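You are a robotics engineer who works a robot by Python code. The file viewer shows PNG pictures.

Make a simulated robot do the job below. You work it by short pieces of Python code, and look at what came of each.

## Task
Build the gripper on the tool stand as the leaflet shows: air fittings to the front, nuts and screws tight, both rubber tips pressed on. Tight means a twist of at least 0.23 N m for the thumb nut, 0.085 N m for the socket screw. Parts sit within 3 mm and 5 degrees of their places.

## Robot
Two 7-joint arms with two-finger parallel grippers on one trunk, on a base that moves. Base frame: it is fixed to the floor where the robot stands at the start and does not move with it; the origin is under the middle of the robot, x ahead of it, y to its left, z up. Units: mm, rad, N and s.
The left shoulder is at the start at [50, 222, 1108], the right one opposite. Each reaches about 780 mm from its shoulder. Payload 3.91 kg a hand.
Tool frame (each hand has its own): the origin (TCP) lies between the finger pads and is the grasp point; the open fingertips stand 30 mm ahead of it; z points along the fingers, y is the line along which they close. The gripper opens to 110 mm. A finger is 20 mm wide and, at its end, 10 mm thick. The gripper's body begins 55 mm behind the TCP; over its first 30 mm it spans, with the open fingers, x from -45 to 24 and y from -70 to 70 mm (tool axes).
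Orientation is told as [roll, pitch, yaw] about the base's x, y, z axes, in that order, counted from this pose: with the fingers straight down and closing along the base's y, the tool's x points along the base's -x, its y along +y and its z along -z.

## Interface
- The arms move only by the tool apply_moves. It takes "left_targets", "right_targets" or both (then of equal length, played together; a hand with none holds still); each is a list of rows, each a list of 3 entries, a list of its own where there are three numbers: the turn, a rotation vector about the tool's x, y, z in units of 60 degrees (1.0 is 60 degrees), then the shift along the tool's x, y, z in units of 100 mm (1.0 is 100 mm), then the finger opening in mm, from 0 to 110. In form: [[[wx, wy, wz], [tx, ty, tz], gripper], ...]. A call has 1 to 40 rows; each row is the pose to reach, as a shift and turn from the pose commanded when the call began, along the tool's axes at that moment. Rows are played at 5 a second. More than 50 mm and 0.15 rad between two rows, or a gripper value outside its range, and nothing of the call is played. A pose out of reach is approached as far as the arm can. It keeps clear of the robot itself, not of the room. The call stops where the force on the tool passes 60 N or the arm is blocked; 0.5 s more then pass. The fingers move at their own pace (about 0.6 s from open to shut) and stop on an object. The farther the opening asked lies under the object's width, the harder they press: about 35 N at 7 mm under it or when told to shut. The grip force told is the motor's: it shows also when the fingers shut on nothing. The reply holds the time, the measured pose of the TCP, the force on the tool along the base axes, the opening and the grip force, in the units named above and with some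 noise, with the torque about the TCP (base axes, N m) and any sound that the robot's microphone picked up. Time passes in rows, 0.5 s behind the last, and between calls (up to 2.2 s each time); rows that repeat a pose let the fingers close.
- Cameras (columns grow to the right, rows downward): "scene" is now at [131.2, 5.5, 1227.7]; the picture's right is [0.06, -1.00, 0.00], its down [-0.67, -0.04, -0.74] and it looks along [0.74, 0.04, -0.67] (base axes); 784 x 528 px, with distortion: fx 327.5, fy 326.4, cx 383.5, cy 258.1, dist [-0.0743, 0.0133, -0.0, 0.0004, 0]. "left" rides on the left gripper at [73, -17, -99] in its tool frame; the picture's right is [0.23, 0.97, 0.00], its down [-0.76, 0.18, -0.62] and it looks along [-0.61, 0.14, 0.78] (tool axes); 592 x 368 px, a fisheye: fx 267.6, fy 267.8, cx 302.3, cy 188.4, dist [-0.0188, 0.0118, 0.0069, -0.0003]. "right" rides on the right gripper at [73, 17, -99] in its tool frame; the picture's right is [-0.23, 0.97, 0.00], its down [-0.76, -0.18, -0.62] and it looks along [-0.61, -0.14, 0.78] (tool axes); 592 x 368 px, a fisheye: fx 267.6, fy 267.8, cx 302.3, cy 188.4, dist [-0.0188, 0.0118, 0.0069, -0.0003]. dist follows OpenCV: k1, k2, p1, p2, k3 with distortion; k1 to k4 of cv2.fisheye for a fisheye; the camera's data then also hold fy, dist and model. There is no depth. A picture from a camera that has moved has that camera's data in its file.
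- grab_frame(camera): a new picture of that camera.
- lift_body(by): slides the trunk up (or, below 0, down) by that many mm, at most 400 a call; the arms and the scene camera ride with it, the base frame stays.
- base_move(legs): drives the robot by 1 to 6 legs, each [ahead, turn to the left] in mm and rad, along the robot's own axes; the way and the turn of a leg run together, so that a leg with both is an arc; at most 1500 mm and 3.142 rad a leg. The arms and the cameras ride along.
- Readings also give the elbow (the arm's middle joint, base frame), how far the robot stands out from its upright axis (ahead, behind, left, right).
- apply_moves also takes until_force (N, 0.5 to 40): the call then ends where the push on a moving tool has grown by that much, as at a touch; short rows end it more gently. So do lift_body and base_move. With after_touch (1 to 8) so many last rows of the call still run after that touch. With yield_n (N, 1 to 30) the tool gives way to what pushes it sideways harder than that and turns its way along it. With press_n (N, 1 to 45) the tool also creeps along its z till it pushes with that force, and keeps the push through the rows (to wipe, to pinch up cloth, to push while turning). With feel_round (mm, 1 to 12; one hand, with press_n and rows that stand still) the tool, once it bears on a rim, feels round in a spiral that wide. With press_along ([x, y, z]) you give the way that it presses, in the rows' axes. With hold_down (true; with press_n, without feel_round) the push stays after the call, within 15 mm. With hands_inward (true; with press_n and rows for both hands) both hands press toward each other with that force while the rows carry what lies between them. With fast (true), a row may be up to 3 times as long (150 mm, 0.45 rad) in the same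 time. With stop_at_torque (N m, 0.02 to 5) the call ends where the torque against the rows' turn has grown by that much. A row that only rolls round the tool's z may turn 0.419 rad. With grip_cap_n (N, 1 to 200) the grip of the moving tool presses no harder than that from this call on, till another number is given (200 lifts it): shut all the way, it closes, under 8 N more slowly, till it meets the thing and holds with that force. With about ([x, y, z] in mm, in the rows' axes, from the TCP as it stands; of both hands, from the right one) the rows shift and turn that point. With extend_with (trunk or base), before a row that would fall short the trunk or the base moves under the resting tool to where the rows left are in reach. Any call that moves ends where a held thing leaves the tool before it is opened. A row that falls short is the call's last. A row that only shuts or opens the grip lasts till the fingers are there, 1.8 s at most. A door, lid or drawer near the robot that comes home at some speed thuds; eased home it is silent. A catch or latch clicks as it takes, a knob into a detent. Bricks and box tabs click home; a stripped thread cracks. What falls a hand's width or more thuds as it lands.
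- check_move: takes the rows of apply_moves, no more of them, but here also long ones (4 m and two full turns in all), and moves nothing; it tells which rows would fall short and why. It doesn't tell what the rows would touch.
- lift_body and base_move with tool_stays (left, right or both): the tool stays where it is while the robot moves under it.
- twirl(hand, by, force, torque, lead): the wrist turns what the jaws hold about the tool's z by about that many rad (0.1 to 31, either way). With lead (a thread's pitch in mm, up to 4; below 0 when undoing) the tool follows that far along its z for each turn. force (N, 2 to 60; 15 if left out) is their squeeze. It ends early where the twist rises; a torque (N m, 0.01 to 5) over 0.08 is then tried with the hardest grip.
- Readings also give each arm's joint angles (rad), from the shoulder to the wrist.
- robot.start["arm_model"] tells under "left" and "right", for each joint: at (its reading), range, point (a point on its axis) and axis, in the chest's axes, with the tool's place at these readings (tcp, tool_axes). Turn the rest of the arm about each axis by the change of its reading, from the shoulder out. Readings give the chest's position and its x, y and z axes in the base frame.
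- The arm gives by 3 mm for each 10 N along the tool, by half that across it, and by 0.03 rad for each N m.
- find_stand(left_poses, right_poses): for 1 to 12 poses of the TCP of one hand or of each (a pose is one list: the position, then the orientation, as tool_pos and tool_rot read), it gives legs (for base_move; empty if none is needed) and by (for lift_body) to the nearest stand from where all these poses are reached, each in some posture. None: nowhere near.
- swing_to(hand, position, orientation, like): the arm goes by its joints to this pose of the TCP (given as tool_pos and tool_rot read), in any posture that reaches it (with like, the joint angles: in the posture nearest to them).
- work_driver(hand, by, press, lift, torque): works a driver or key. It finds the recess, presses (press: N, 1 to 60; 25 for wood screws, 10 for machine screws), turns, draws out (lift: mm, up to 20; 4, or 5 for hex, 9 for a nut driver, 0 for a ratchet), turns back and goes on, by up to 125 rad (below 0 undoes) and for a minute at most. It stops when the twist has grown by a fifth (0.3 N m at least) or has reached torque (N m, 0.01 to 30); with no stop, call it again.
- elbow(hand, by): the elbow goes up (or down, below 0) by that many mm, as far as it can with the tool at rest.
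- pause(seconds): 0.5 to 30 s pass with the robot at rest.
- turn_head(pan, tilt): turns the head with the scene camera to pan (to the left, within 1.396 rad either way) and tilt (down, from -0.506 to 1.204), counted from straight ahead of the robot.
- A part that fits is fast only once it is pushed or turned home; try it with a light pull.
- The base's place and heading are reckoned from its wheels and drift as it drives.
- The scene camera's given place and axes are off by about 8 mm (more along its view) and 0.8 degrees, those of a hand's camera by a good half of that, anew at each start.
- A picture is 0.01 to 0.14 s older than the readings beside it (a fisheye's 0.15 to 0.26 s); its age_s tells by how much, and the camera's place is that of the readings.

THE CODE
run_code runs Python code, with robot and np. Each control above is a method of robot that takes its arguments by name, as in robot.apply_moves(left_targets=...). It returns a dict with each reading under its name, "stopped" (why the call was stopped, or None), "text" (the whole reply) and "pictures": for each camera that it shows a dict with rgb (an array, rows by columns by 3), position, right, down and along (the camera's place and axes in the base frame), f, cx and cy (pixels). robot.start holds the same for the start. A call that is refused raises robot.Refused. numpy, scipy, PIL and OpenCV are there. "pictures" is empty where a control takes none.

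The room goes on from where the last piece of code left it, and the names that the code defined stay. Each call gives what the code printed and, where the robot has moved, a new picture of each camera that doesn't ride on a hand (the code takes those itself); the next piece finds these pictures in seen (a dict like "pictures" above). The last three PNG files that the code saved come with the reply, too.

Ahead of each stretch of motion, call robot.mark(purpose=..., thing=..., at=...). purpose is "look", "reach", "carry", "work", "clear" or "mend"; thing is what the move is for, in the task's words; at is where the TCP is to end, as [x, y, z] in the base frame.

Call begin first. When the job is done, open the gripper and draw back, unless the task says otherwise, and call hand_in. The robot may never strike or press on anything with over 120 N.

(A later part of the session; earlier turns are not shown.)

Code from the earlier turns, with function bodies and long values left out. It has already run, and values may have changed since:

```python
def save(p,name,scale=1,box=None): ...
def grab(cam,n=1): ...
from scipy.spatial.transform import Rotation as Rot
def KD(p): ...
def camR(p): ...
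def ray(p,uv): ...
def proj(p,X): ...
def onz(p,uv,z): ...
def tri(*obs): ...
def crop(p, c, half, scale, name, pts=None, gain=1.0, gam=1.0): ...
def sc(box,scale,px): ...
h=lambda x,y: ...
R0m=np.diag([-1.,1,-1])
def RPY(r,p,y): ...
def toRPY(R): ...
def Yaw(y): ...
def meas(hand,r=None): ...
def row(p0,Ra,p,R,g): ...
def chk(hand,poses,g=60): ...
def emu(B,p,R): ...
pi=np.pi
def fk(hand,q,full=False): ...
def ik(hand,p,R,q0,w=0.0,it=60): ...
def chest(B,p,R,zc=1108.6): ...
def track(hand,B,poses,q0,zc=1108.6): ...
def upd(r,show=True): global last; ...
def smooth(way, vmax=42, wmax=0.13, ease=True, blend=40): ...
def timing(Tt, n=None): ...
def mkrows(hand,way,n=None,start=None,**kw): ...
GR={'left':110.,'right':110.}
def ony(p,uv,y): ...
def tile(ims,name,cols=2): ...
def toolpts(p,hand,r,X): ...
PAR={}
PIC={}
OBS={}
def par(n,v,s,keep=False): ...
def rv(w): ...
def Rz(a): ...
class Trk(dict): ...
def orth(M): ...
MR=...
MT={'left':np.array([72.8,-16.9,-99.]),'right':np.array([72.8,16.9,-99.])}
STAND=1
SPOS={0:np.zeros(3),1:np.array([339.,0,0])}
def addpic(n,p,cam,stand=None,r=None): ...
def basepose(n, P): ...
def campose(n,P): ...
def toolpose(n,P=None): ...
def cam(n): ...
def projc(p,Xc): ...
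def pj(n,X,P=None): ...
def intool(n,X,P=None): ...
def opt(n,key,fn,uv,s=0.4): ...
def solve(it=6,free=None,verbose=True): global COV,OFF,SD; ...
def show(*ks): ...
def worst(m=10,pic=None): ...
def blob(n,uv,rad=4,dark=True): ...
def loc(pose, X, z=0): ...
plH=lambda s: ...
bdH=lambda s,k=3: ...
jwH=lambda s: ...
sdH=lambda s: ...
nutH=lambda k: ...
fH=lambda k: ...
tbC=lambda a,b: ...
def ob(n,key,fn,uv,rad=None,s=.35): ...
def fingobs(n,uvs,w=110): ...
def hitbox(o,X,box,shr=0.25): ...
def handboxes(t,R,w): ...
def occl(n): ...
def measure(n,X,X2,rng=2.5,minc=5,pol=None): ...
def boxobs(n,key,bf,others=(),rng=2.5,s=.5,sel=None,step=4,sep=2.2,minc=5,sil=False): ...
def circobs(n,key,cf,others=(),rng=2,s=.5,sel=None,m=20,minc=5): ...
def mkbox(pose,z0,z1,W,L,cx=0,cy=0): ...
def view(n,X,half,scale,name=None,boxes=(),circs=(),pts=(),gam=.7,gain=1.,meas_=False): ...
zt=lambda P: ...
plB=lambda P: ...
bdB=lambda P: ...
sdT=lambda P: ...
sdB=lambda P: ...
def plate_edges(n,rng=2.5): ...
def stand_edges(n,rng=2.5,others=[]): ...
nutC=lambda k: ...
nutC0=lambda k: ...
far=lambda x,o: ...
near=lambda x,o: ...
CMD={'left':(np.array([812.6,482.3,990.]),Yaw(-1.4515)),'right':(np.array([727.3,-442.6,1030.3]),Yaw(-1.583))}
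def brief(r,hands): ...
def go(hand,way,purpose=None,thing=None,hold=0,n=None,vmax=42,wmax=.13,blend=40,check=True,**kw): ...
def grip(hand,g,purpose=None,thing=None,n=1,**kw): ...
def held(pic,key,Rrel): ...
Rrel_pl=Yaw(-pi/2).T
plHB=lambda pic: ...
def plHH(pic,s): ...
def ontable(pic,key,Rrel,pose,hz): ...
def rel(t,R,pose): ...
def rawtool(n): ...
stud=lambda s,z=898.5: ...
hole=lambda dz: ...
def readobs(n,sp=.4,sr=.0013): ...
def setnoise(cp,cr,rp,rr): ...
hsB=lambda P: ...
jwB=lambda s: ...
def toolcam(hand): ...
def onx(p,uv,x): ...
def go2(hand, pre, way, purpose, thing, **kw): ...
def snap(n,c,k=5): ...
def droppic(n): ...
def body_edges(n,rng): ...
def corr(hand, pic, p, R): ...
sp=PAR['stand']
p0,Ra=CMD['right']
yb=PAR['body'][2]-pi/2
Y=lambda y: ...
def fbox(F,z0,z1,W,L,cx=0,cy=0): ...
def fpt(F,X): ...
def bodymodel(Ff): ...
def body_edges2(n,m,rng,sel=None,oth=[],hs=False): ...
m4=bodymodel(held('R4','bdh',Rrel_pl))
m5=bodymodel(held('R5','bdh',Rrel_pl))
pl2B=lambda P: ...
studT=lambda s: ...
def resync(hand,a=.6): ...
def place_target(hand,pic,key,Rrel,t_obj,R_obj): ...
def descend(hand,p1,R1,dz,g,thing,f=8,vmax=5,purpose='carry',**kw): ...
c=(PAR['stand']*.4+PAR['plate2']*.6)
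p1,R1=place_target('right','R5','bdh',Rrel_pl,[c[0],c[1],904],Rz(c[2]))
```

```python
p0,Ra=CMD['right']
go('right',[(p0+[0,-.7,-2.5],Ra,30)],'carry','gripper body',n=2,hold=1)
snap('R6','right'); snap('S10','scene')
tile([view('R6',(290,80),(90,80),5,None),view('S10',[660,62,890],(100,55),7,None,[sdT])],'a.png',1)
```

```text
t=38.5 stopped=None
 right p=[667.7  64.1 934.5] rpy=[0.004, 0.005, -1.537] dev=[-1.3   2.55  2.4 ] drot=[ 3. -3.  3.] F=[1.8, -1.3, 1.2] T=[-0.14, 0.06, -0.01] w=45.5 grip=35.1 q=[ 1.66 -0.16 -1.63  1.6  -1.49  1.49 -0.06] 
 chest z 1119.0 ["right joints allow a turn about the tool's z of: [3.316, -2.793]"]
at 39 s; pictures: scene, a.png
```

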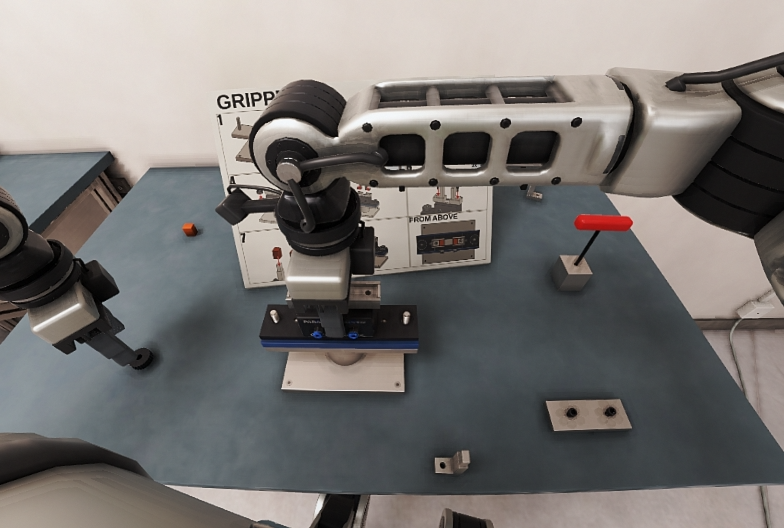

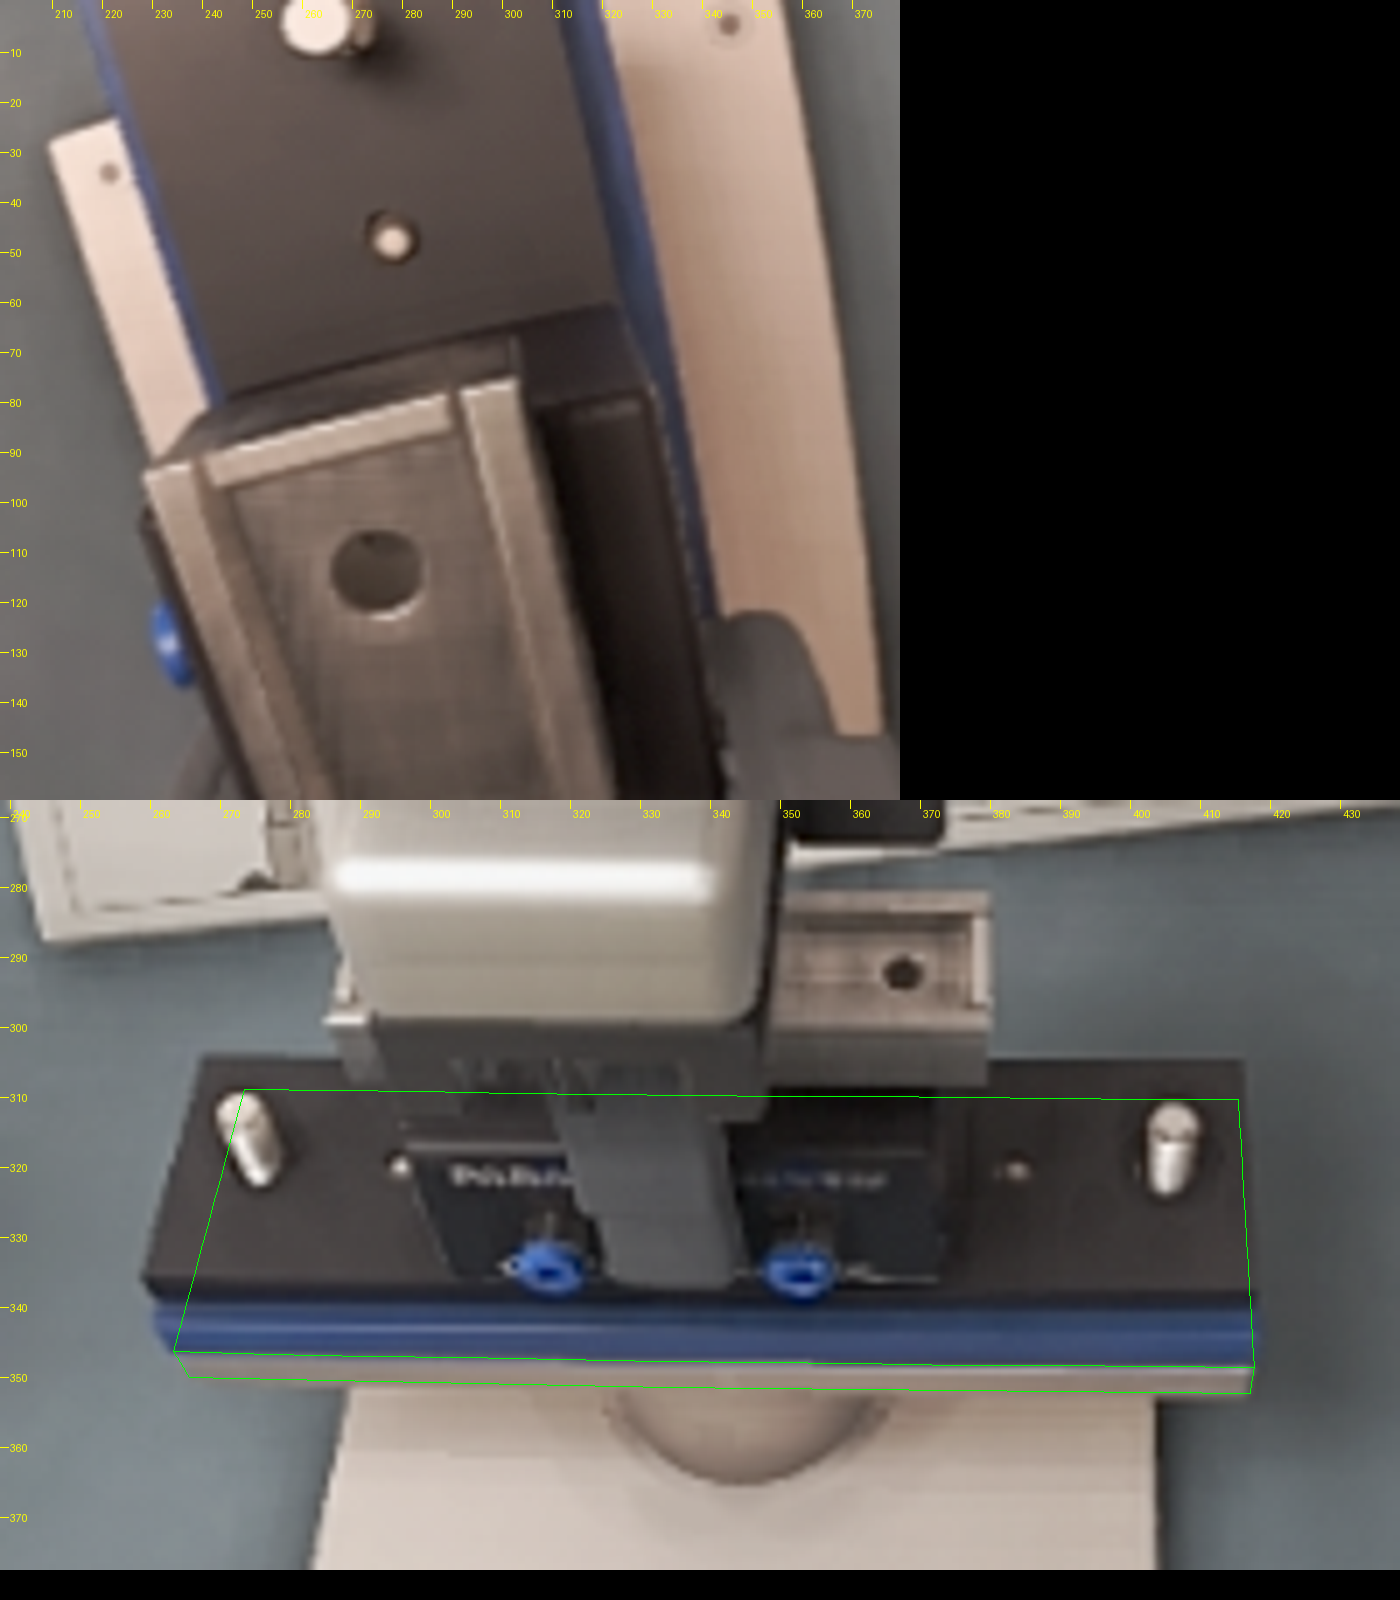

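```python
resync('right'); p0,Ra=CMD['right']
go2('right',[(p0,Ra,62),(p0,Ra,62)],[(p0+[0,0,75],Ra,62),([730,-250,1020],Yaw(-2.2),50)],'clear','gripper body')
snap('L9','left')
ob('L9','n1',nutH('nut1'),(305.5,118.5),8)
par('body2',[668.6,62.5,.029],np.array([2,2,.02])); par('z2',876,3)
OBS[('x','body2')]=lambda P:np.r_[(P['body2']-P['plate2'])/[.3,.3,.003],(P['z2'][0]-zt(P)-P['sd_d'][2]-P['pl_d'][2])/.3]
F2=lambda P:(np.array([P['body2'][0],P['body2'][1],P['z2'][0]]),Rz(P['body2'][2]))
m2=bodymodel(F2)
ob('R6','jh1',m2['jh1'],(274.8,114),11.5,s=.7); opt('R6','st',studT(1),(262.7,3.8),.5)
opt('R6','p1',m2['p1'],(277.7,47),.6)
sdH2=lambda s:(lambda P:loc(P['stand'],[P['sd_d'][7],s*P['sd_d'][6],P['sd_d'][5]],P['zt'][0]))
ob('R6','sL',sdH(1),(221.4,34),3.5); ob('R6','sL2',sdH2(1),(345.4,4.6),3.5)
opt('S10','stR',studT(-1),(406.1,313.3),.4); opt('S10','stL',studT(1),(272.6,311.7),.4); ob('S10','jh-1',m2['jh-1'],(367.4,292.3),4.5)
ob('S10','sR',sdH(-1),(397.1,384.1),3);ob('S10','sL',sdH(1),(288.6,382.1),3)
def inhand_at(pic,key,Rrel,Ff):
    def f(P):
        t,R=held(pic,key,Rrel)(P); t2,R2=Ff(P); E=R.T@R2
        return np.r_[(t-t2)/.3,np.array([E[2,1]-E[1,2],E[0,2]-E[2,0],E[1,0]-E[0,1]])/2/.004]
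    return f
OBS[('R6','inh')]=inhand_at('R6','bdh',Rrel_pl,F2)
solve(3)
for rng in(2,1.3):
    body_edges2('R6',m2,rng,sel=lambda l,u:u[1]<125); body_edges2('S10',m2,rng,sel=lambda l,u:not(283<u[0]<352))
    for n in('S10','R6'): boxobs(n,'sdB',sdB,[sdT,pl2B,m2['fl'],m2['hs'],m2['jw1']],rng=rng,sel=lambda l,u:l[2]==1)
    circobs('L9','n1t',nutC('nut1'),sel=far,rng=rng)
    solve(3)
worst(8); show('zt','stand','body2','z2','stud','nut1','nut_d'); print(toolpose('L9')[0],meas('left')[0],CMD['left'][0],toolpose('R6')[0])
view('L9',nutH('nut1')(PAR),(40,35),12,'a.png',circs=[nutC('nut1'),nutC0('nut1')],gam=.5)
```

```text
t=42.4 stopped=None
 right p=[ 727.2 -248.6 1017.4] rpy=[-0.001, 0.004, -2.201] dev=[-2.8  1.4 -2.6] drot=[ 4. -2. -1.] F=[-0.3, -0.4, 0.4] T=[-0.01, -0.03, 0.02] w=50.3 grip=0.0 q=[ 1.75  0.73 -1.51  1.8  -1.4   1.71 -0.07] 
 chest z 1118.9 ["right joints allow a turn about the tool's z of: [3.142, -2.967]"]
rms 0.45545157769688915 n 1671 step 0.07325942904635048
rms 0.4621294238087331 n 1839 step 0.0270913080064963
rms 0.4544454260534441 n 1838 step 0.004848917849961568
[(1.9, ('L2', 'n1b')), (1.9, ('S2', 'n1b')), (1.8, ('L5', 'f1')), (1.8, ('R0', 'read')), (1.7, ('S0', 'bF')), (1.7, ('S0', 'tb-1-1')), (1.6, ('S0', 'n1b')), (1.6, ('R5', 'p1'))]
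zt [797.982] +- [0.529]
stand [668.1379  62.3333   0.0291] +- [0.243 0.277 0.001]
body2 [667.785  63.179   0.033] +- [0.253 0.307 0.002]
z2 [875.997] +- [0.57]
stud [899.3258   3.6   ] +- [0.673 0.5  ]
nut1 [636.366 354.962] +- [0.298 0.276]
nut_d [14.423 14.295] +- [0.309 0.116]
[633.48 354.13 884.69] [634.2 353.9 885.3] [636.46 355.7  885.  ] [667.92  63.67 934.5 ]
at 42 s; pictures: scene, a.png
```

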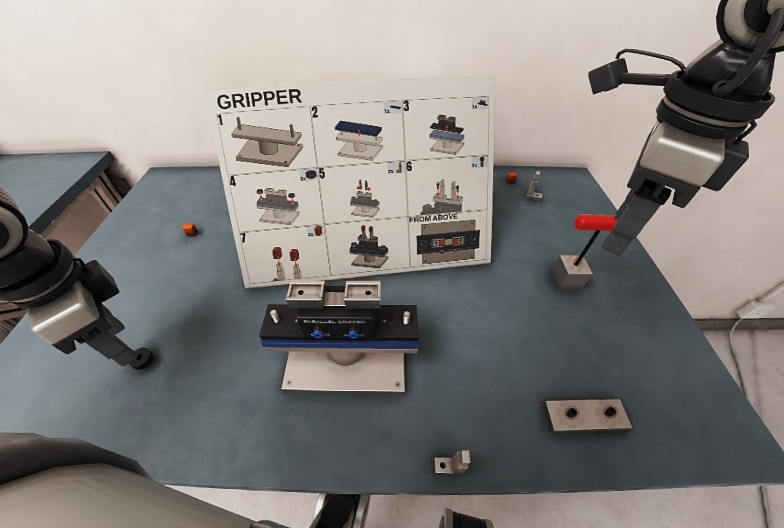

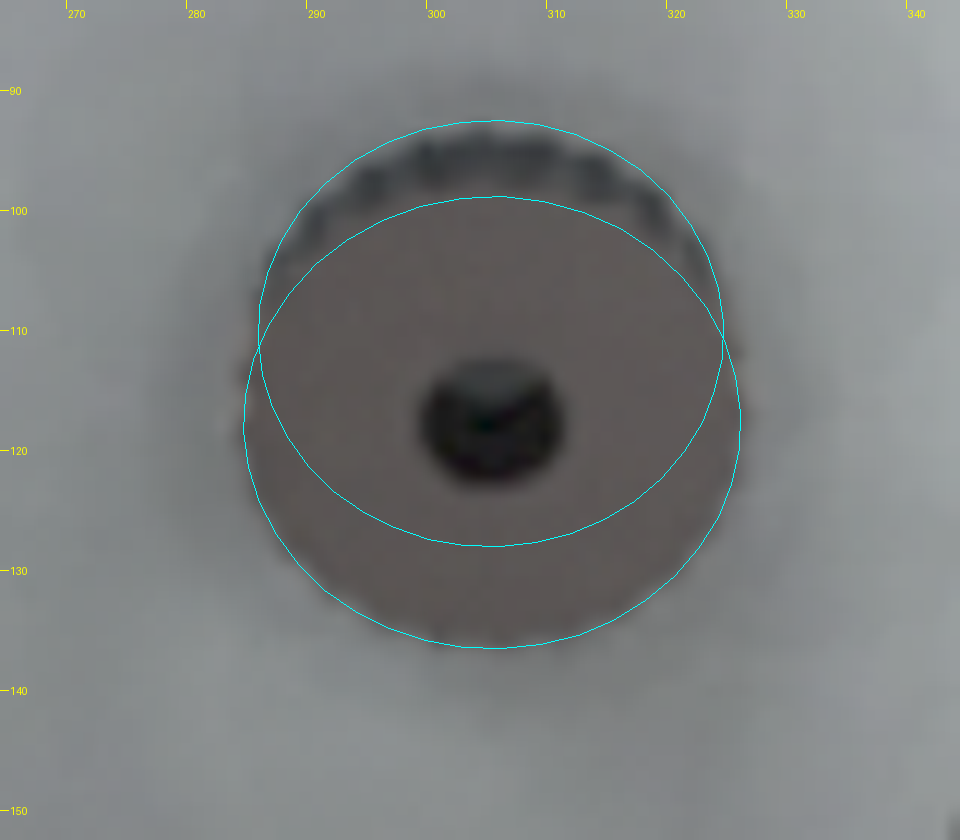

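```python
resync('left',.3)
Rn=Yaw(-pi/4+.03)
p,R=corr('left','L9',[*PAR['nut1'],832.3],Rn)
go('left',[(p+[0,0,25],R,42),(p,R,38)],'reach','thumb nut',vmax=25,blend=10)
grip('left',15,n=2)
snap('L10','left')
par('nth',[0,0,19.5,0,0,0],np.array([1.5,.2,1.5,.003,.02,1e-4]))   # centre of the nut's top face in the tool
Rrel_n=R0m.copy()
def nutin(pic,key): return lambda P:(*held(pic,key,Rrel_n)(P),P['nut_d'][1])
def nutinH(pic,key): return lambda P:held(pic,key,Rrel_n)(P)[0]
OBS[('L10','ontable')]=lambda P:np.r_[(held('L10','nth',Rrel_n)(P)[0][2]-zt(P)-P['nut_d'][0])/.15,held('L10','nth',Rrel_n)(P)[1][2,:2]/.003]
view('L10',nutinH('L10','nth')(PAR),(60,50),8,'a.png',circs=[nutin('L10','nth')],pts=[nutinH('L10','nth')(PAR)],gam=.5)
```

```text
t=43.6 stopped=None
 left p=[638.5 355.7 833.7] rpy=[0.001, 0.002, -0.758] dev=[1.42 0.97 0.79] drot=[ 4.  0. -4.] F=[0.1, -1.0, -1.0] T=[-0.02, 0.0, -0.02] w=37.9 grip=0.0 q=[ 1.06  1.9  -1.58  2.32  1.34 -1.11 -0.07] 
 chest z 1118.9 ["left joints allow a turn about the tool's z of: [2.967, -2.967]"]
t=44.3 stopped=None
 left p=[638.5 355.7 833.7] rpy=[0.001, 0.002, -0.758] dev=[1.42 0.97 0.79] drot=[ 4.  0. -4.] F=[-0.6, -0.1, 0.5] T=[-0.01, 0.0, 0.04] w=28.7 grip=35.0 q=[ 1.06  1.9  -1.58  2.32  1.34 -1.11 -0.07] 
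 chest z 1118.9 ["left joints allow a turn about the tool's z of: [2.967, -2.967]"]
at 44 s; pictures: scene, a.png
```

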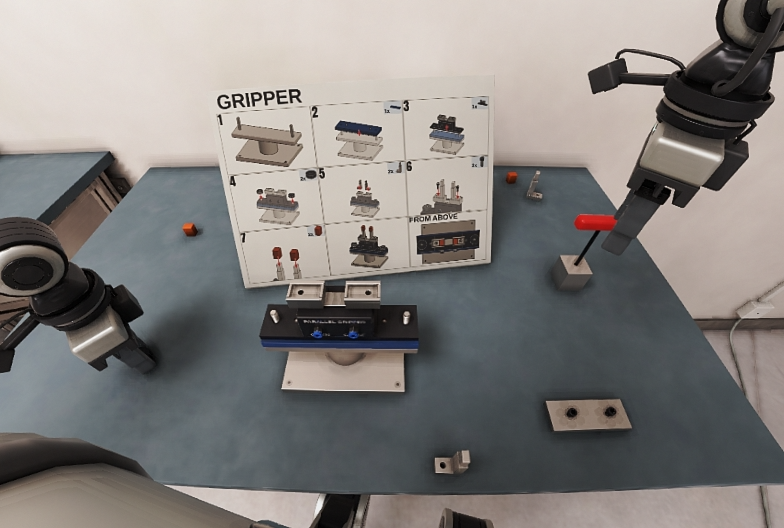

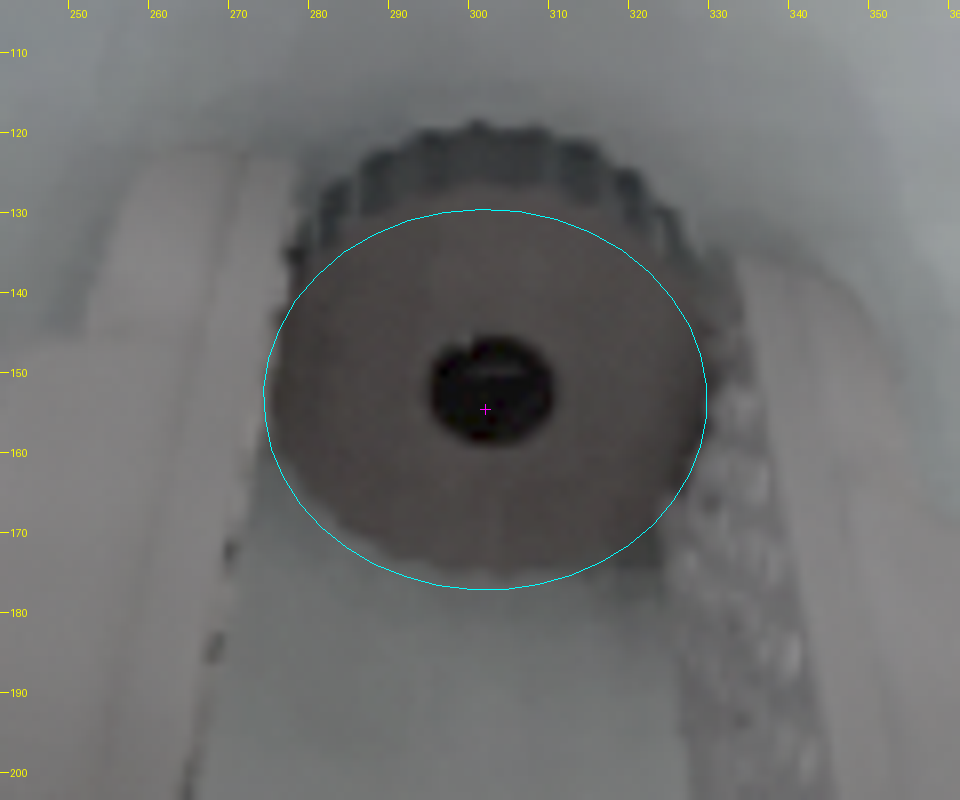

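```python
ob('L10','nh',nutinH('L10','nth'),(303,152),10,s=.4)
circobs('L10','nc',nutin('L10','nth'),rng=3.5,sel=lambda x,o:x[:2]@o[:2]<-.6*np.linalg.norm(x[:2])*np.linalg.norm(o[:2]),m=36,minc=3)
solve(3); show('nth','nut_d','zt')
resync('left'); p0,Ra=CMD['left']; ys=PAR['stand'][2]
sL=studT(1)(PAR); Rn=Yaw(ys-np.radians(46)); print(sL)
go('left',[(p0+[0,0,50],Ra,15),([655,215,965],Rn,15),([sL[0],sL[1],968],Rn,15),([sL[0],sL[1],939],Rn,15)],'carry','thumb nut',hold=2,blend=14,vmax=36)
snap('L11','left'); snap('S11','scene')
tile([view('L11',(296,144),(200,144),3,None,[m2['fl'],m2['jw1'],sdB],circs=[nutin('L11','nth')],pts=[studT(1)(PAR)],gam=.7),view('S11',[660,120,900],(70,50),8,None,[m2['fl']],circs=[nutin('L11','nth')],pts=[studT(1)(PAR)])],'a.png',1)
```

```text
rms 0.4596008824377658 n 1859 step 0.09074818630790521
nth [ 0.672  0.168 20.27   0.    -0.002 -0.   ] +- [0.418 0.147 0.681 0.002 0.003 0.   ]
nut_d [14.45  14.335] +- [0.304 0.109]
zt [798.116] +- [0.507]
[665.79 142.33 899.44]
t=47.0 stopped=None
 left p=[662.9 141.8 937.5] rpy=[0.001, -0.002, -0.773] dev=[-2.89 -0.53 -1.5 ] drot=[-1. -2.  1.] F=[0.2, -0.7, -1.3] T=[-0.02, -0.01, 0.0] w=28.7 grip=34.9 q=[ 1.29  1.1  -1.23  2.45  1.56 -1.72  0.76] 
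 chest z 1118.3 ["left joints allow a turn about the tool's z of: [3.665, -2.094]"]
at 47 s; pictures: scene, a.png
```

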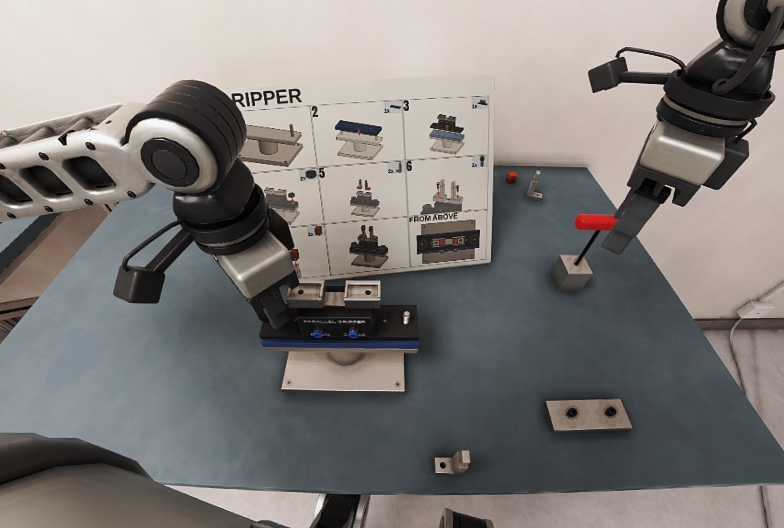

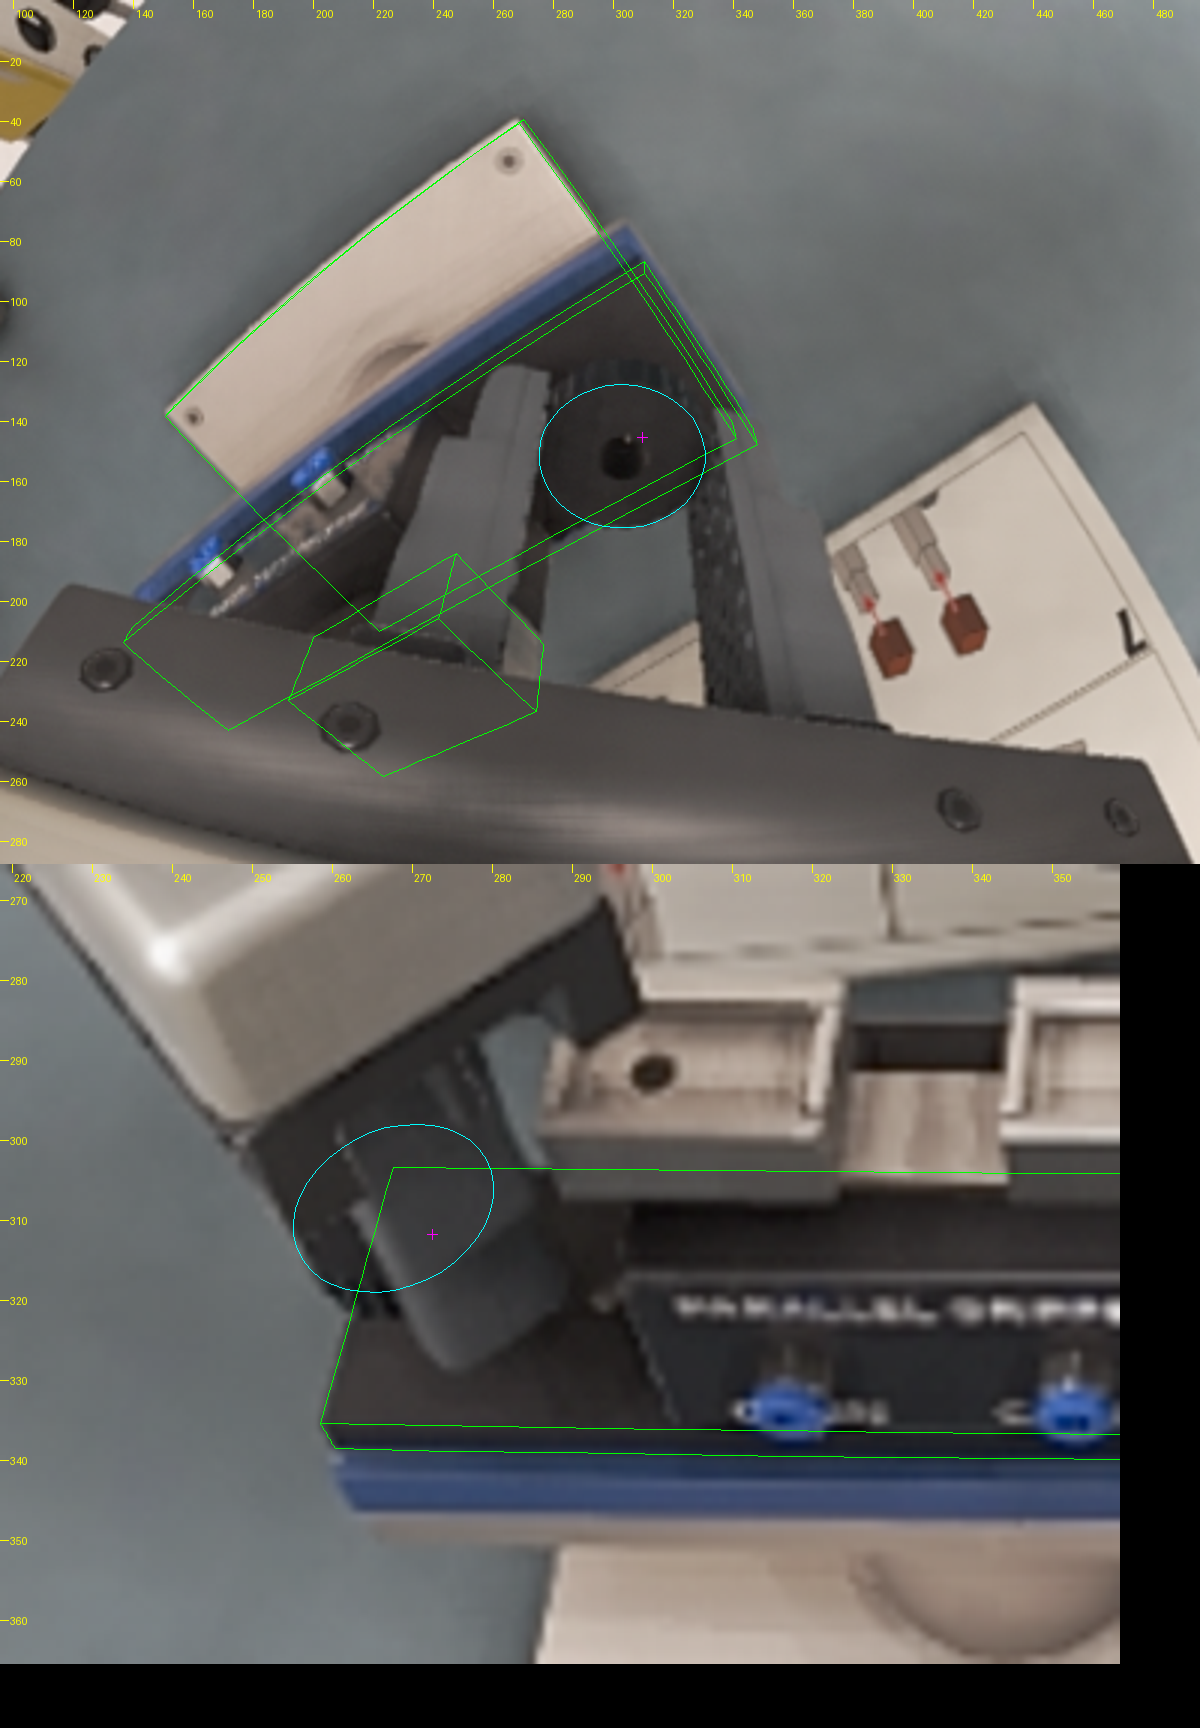

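```python
def auto_holes(n,items,rad):
    for key,fn in items:
        u=pj(n,fn(PAR))[0]; v=blob(n,u,rad); print(key,(v-u).round(1),end='; '); opt(n,key,fn,v,.35)
def asm_edges(n,rng,extra=[],sel=None):
    allb=[sdT,pl2B,m2['fl'],m2['hs'],m2['jw1'],m2['jw-1']]+extra
    S=(lambda l,u:True) if sel is None else sel
    boxobs(n,'sdB',sdB,allb,rng=rng,sel=lambda l,u:l[2]==1 and S(l,u),s=.6)
    for s in(1,-1): boxobs(n,'jw%d'%s,m2['jw%d'%s],[m2['jw%d'%-s]]+extra,rng=rng,sil=True,minc=15,sel=sel)
    boxobs(n,'bdB',m2['fl'],[m2['hs'],m2['jw1'],m2['jw-1']]+extra,rng=rng,sil=True,s=.7,sel=sel,minc=10,sep=1.5)
nutbox=lambda pic,key:(lambda P:fbox(held(pic,key,Rrel_n)(P),-13,0,30,30))
ob('L11','sL',sdH(1),(265,53),3.5); ob('L11','sR',sdH(-1),(160,138.3),3)
solve(2)
for rng in(2,1.3):
    asm_edges('L11',rng,[nutbox('L11','nth')]); solve(3)
worst(5,['L11'])
def offs(pic,key,Rrel,tgt):
    t,R=held(pic,key,Rrel)(PAR); return np.array(tgt)-t
print('stud - nut',offs('L11','nth',Rrel_n,studT(1)(PAR)),toolpose('L11')[0],toRPY(toolpose('L11')[1]))
view('L11',(266,134),(130,110),5,'a.png',[m2['fl'],m2['jw1'],sdB,pl2B],circs=[nutin('L11','nth')],pts=[studT(1)(PAR)],gam=.6,meas_=True)
```

```text
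rms 0.46205092505978484 n 1869 step 0.3334841249034804
rms 0.4649039515482015 n 1903 step 0.011000905547436681
rms 0.46339758332909126 n 1901 step 0.0013107257668814132
[(1.6, ('L11', 'read')), (1.0, ('L11', 'sR')), (0.6, ('L11', 'sL')), (0.5, ('L11', 'sdB')), (0.5, ('L11', 'bdB'))]
stud - nut [  4.77   0.76 -18.38] [661.34 141.18 937.99] [ 0.   -0.   -0.77]
at 47 s; pictures: a.png
```

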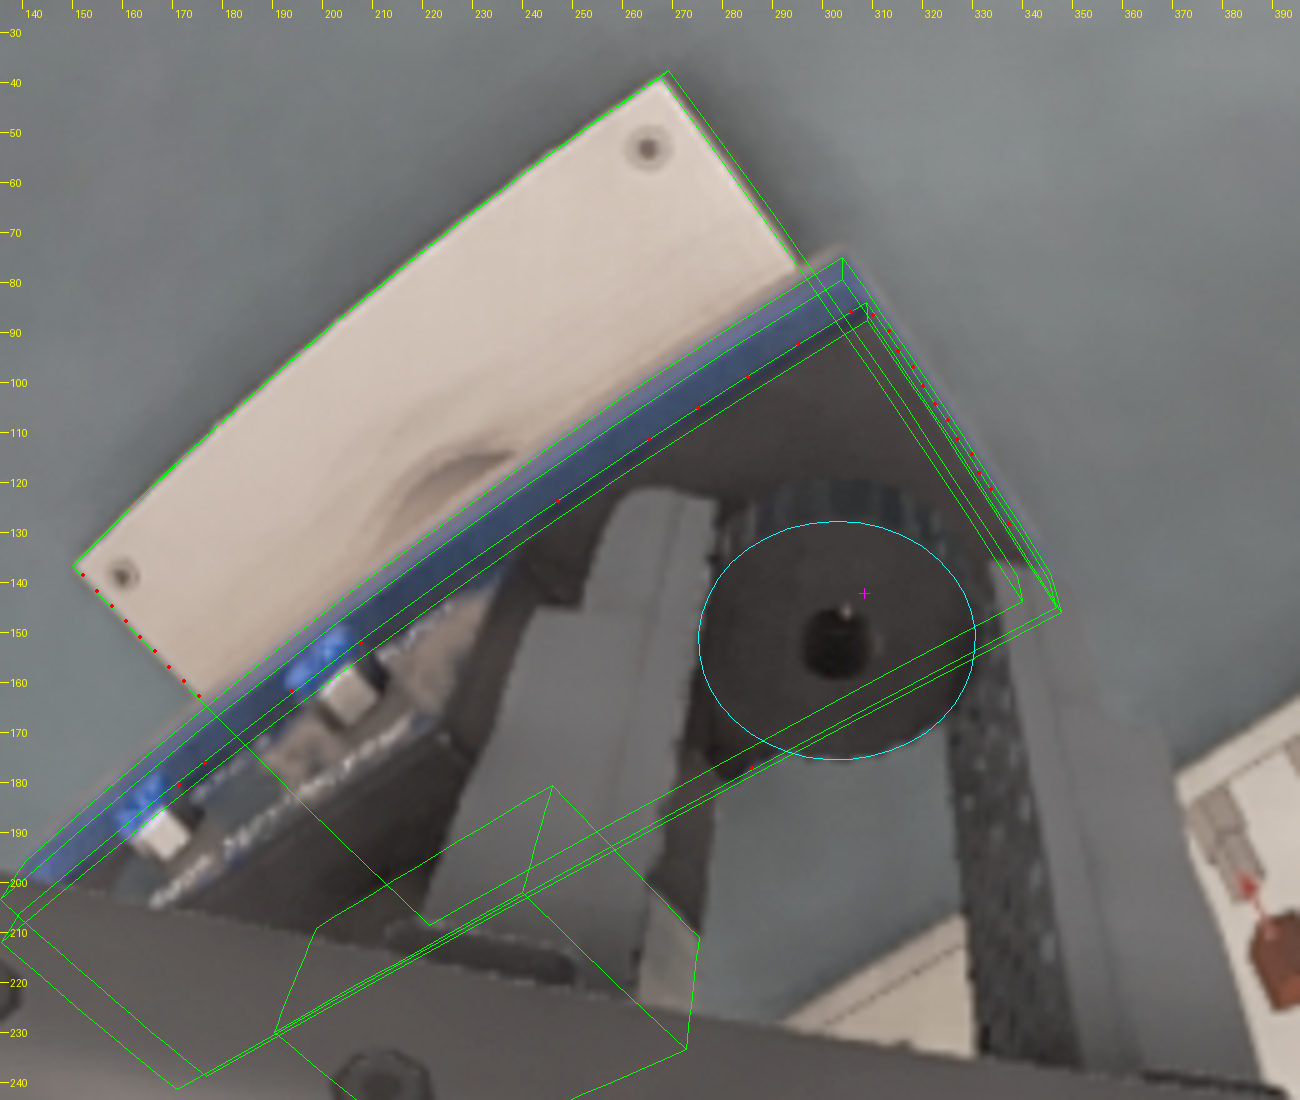

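```python
d=offs('L11','nth',Rrel_n,studT(1)(PAR)); p0,Ra=CMD['left']
go('left',[(p0+[d[0]-.2,d[1],-3],Ra,15)],'carry','thumb nut',n=2,hold=2)
def snapfit(n,hand,extra,holes=[],rng=(2.5,1.3),like=None):
    snap(n,hand)
    if like:   # start from the reading, shifted by the bias seen in an earlier picture
        tb,Rb=toolpose(like); tm,Rm=meas(hand,PIC[like]['r']); t1,R1=meas(hand)
        t=t1+tb-tm; R=Rb@Rm.T@R1; Rc=R@MR[hand]; tc_=t+R@MT[hand]; s=PAR['st%d'%STAND]; Z=Rz(s[2]); o=SPOS[STAND]
        tc_=Z.T@(tc_-o-[s[0],s[1],0])+o; Rc=Z.T@Rc
        PAR['n_'+n]=np.r_[tc_-PIC[n]['t'],Rot.from_matrix(PIC[n]['R'].T@Rc).as_rotvec()]
    readobs(n,1.2,.0015)
    if holes: auto_holes(n,holes,3.5)
    for g in rng:
        asm_edges(n,g,extra); solve(3,free=lambda k:k=='n_'+n,verbose=False)
    worst(4,[n])
readobs('L11',1.2,.0015); solve(2)
snapfit('L12','left',[nutbox('L12','nth')],[('sL',sdH(1)),('sR',sdH(-1))],like='L11')
print('stud - nut',offs('L12','nth',Rrel_n,studT(1)(PAR)),toolpose('L12')[0],toRPY(toolpose('L12')[1])*1000)
view('L12',(266,134),(130,110),4,'a.png',[m2['fl'],sdB],circs=[nutin('L12','nth')],pts=[studT(1)(PAR)],gam=.6,meas_=True)
```

```text
t=47.9 stopped=None
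 left p=[668.9 142.3 934.5] rpy=[-0.003, -0.003, -0.775] dev=[-1.47 -0.78 -1.5 ] drot=[-4. -0. -1.] F=[-1.7, -0.3, 1.2] T=[-0.01, 0.06, 0.01] w=28.7 grip=34.9 q=[ 1.28  1.1  -1.23  2.43  1.54 -1.72  0.74] 
 chest z 1118.3 ["left joints allow a turn about the tool's z of: [3.665, -2.269]"]
rms 0.46131259813167846 n 1901 step 0.019999305133999622
sL [-1.4  0.5]; sR [-1.1  0.7]; [(1.1, ('L12', 'sL')), (1.0, ('L12', 'bdB')), (0.9, ('L12', 'read')), (0.4, ('L12', 'sR'))]
stud - nut [ -0.91  -0.6  -14.91] [666.97 142.49 934.6 ] [  -2.3    -4.87 -773.87]
at 48 s; pictures: scene, a.png
```

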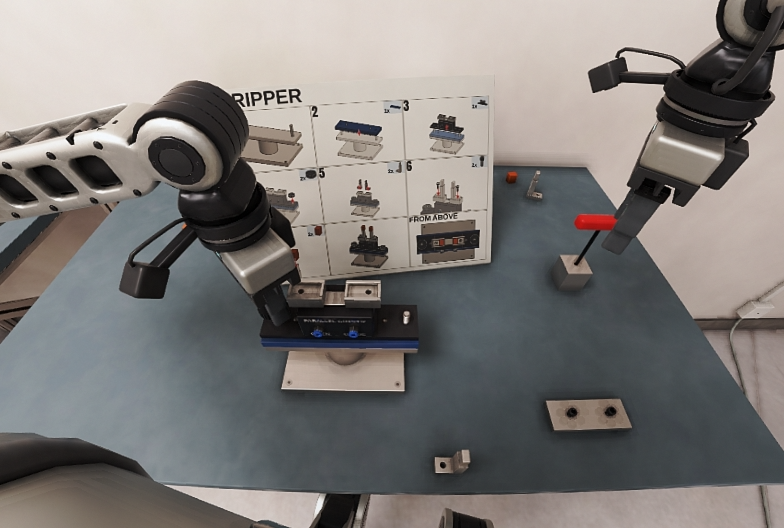

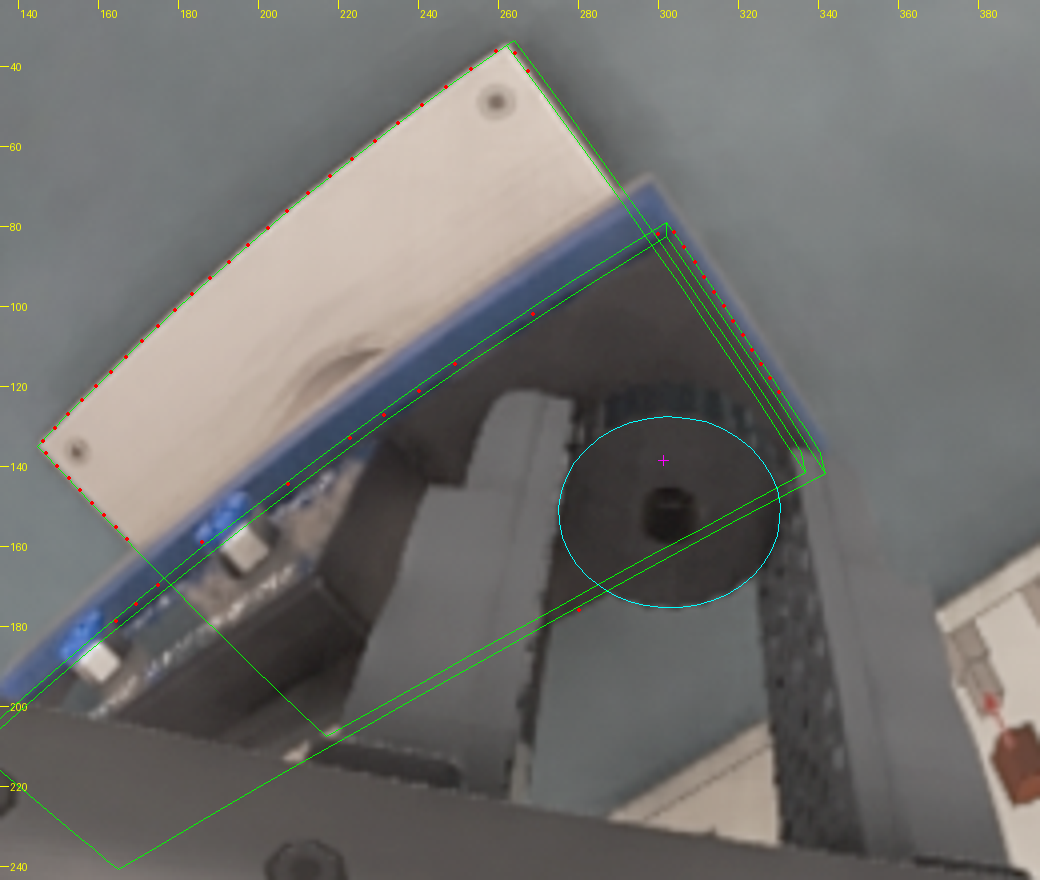

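```python
p0,Ra=CMD['left']
r=descend('left',p0+[-.9,-.5,-.3],Ra,14,15,'thumb nut',f=5,vmax=2)
snapfit('L13','left',[nutbox('L13','nth')],[('sL',sdH(1)),('sR',sdH(-1))],like='L12')
print('stud - nut',offs('L13','nth',Rrel_n,studT(1)(PAR)),toolpose('L13')[0],toRPY(toolpose('L13')[1])*1000)
view('L13',(300,140),(60,50),8,'a.png',circs=[nutin('L13','nth')],pts=[studT(1)(PAR)],gam=.5)
```

```text
t=50.1 stopped=stopped in row 9 (left hand): the force on the tool changed by as much as was asked; the commanded pose now lies on the row's line, as far along as the tool got
 left p=[667.9 142.  925.4] rpy=[-0.003, 0.001, -0.775] dev=[-1.57 -0.58  3.7 ] drot=[-1.  3. -1.] F=[-2.7, 2.9, 2.4] T=[0.02, 0.08, -0.03] w=28.8 grip=34.7 q=[ 1.26  1.1  -1.25  2.43  1.51 -1.7   0.74] 
 chest z 1120.0 ["left joints allow a turn about the tool's z of: [3.665, -2.269]", "stopped in row 9 (left hand): the force on the tool changed by as much as was asked; the commanded pose now lies on the row's line, as far along as the tool got"]
sL [-0.5 -0.7]; sR [-0.9  0.2]; [(1.5, ('L13', 'read')), (1.0, ('L13', 'sL')), (0.8, ('L13', 'bdB')), (0.7, ('L13', 'sR'))]
stud - nut [-0.01 -0.23 -4.54] [666.08 142.11 924.24] [  -2.25   -3.74 -774.05]
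at 50 s; pictures: scene, a.png
```

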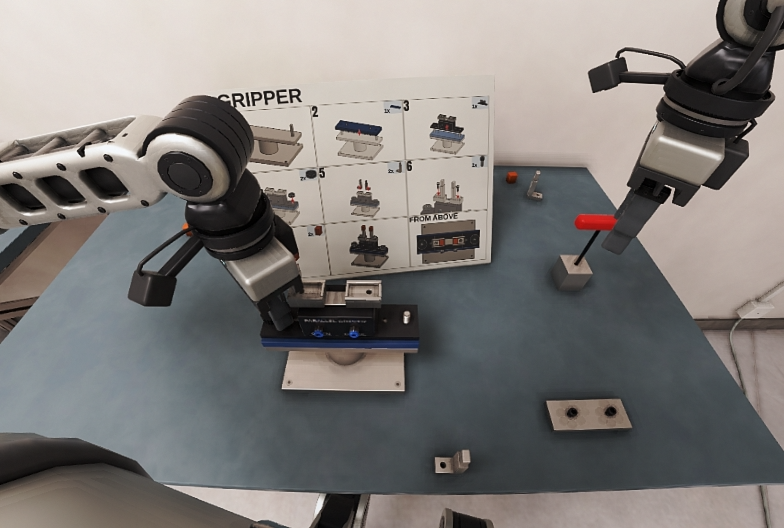

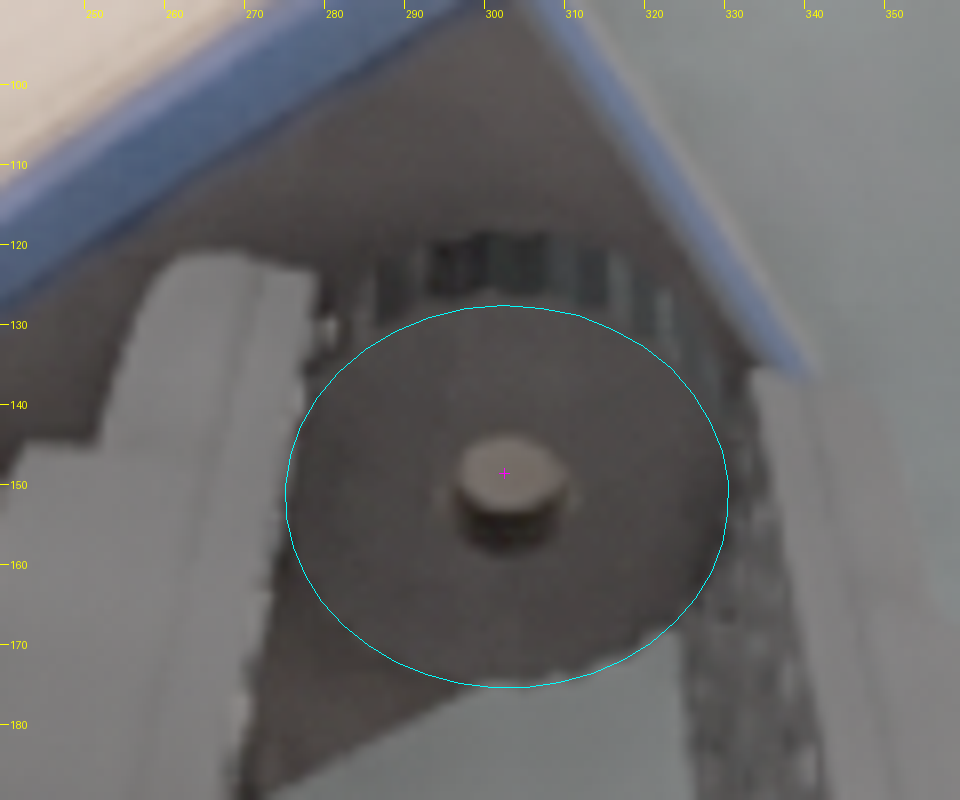

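```python
p0,Ra=CMD['left']
go('left',[(p0+[-.45,.4,0],Ra,15)],'work','thumb nut',n=2)
robot.mark(purpose='work',thing='thumb nut',at=(CMD['left'][0]+[0,0,-.6]).tolist())
r=upd(robot.twirl(hand='left',by=3.1,force=15,torque=0.08,lead=1.25),False); brief(r,['left'])
snap('L14','left')
view('L14',(296,144),(200,144),3,'a.png',gam=.6)
```

```text
t=50.6 stopped=None
 left p=[667.9 142.  925.4] rpy=[-0.003, 0.001, -0.775] dev=[-1.12 -0.98  0.  ] drot=[-1.  3. -1.] F=[-1.7, -0.4, 0.2] T=[0.01, 0.07, 0.0] w=28.8 grip=35.1 q=[ 1.26  1.1  -1.25  2.43  1.51 -1.7   0.74] 
 chest z 1120.0 ["left joints allow a turn about the tool's z of: [3.665, -2.269]"]
t=65.5 stopped=the twist at the wrist rose to the torque asked for
 left p=[668.2 148.9 924.4] rpy=[0.014, -0.009, 3.015] dev=[-0.82  5.92 -1.  ] drot=[  -19.   -11. -2494.] F=[0.3, 15.2, 0.6] T=[-0.3, -0.03, 0.09] w=42.1 grip=0.0 q=[ 1.22  1.13 -1.21  2.43  1.51 -1.7  -1.79] 
 chest z 1119.1 ['fingers rolled: 1.868', 'strokes: 3', 'stopped: the twist at the wrist rose to the torque asked for']
at 65 s; pictures: scene, a.png
```

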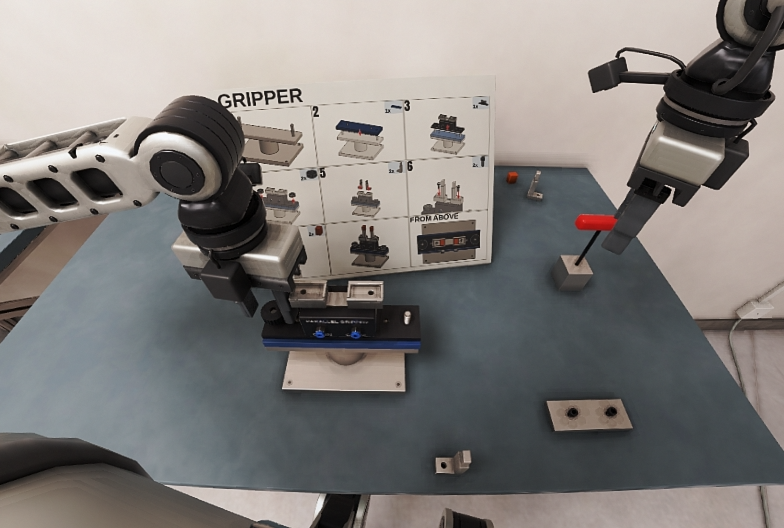

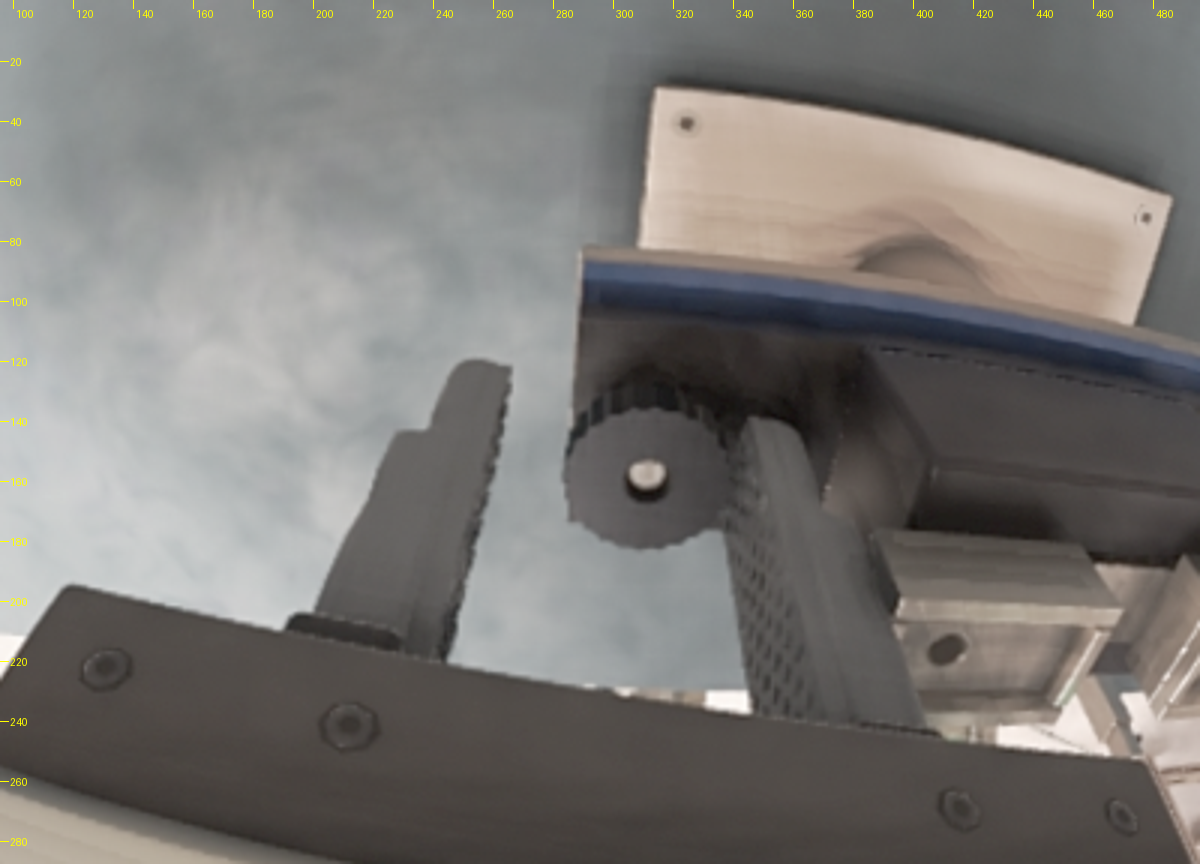

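```python
p,R=meas('left'); CMD['left']=(p.copy(),Yaw(3.015)); GR['left']=42
robot.mark(purpose='mend',thing='thumb nut',at=p.tolist())
Ra=CMD['left'][1]
r=upd(robot.apply_moves(left_targets=[row(p,Ra,p+[0,3,0],Ra,42.1)]),False); brief(r,['left'])
print(r['text'])
```

```text
t=66.4 stopped=None
 left p=[668.1 148.7 924.7] rpy=[0.014, -0.008, 3.012] dev=[-0.1 -0.2  0.3] drot=[-13.  10.  -3.] F=[0.4, 7.4, 0.3] T=[-0.16, 0.06, 0.02] w=40.8 grip=0.1 q=[ 1.22  1.13 -1.21  2.43  1.52 -1.7  -1.79] 
 chest z 1120.3 ["left joints allow a turn about the tool's z of: [1.222, -4.712]"]
clock: 66.4
left_tool_pos: [668.1, 148.7, 924.7]
left_tool_rot: [0.014, -0.008, 3.012]
left_wrist_force: [0.4, 7.4, 0.3]
left_wrist_torque: [-0.16, 0.06, 0.02]
left_gripper_width: 40.8
left_finger_force: 0.1
left_joint angles: [1.215, 1.127, -1.206, 2.426, 1.515, -1.7, -1.792]
left_elbow: [623.8, 432.9, 1075.5]
right_tool_pos: [726.3, -248.6, 1017.7]
right_tool_rot: [0.001, 0.004, -2.201]
right_wrist_force: [-0.7, 0.3, -0.7]
right_wrist_torque: [0.0, -0.03, 0.0]
right_gripper_width: 50.3
right_finger_force: 0.0
right_joint angles: [1.772, 0.73, -1.538, 1.794, -1.386, 1.693, -0.073]
right_elbow: [529.2, -454.0, 1169.0]
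left joints allow a turn about the tool's z of: [1.222, -4.712]
trunk travel left (down, up): [-362.0, 121.0]
robot x, y, heading: [341.2, 0.7, -0.214]
stands out: [502.0, 293.0, 546.0, 466.0]
chest position: [337.8, -0.2, 1120.3]
chest axes: [[0.9778, -0.2094, 0.0002], [0.2094, 0.9778, -0.0008], [0.0, 0.0008, 1.0]]
head pan, tilt: [0.25, 0.848]
at 66 s; pictures: scene
```

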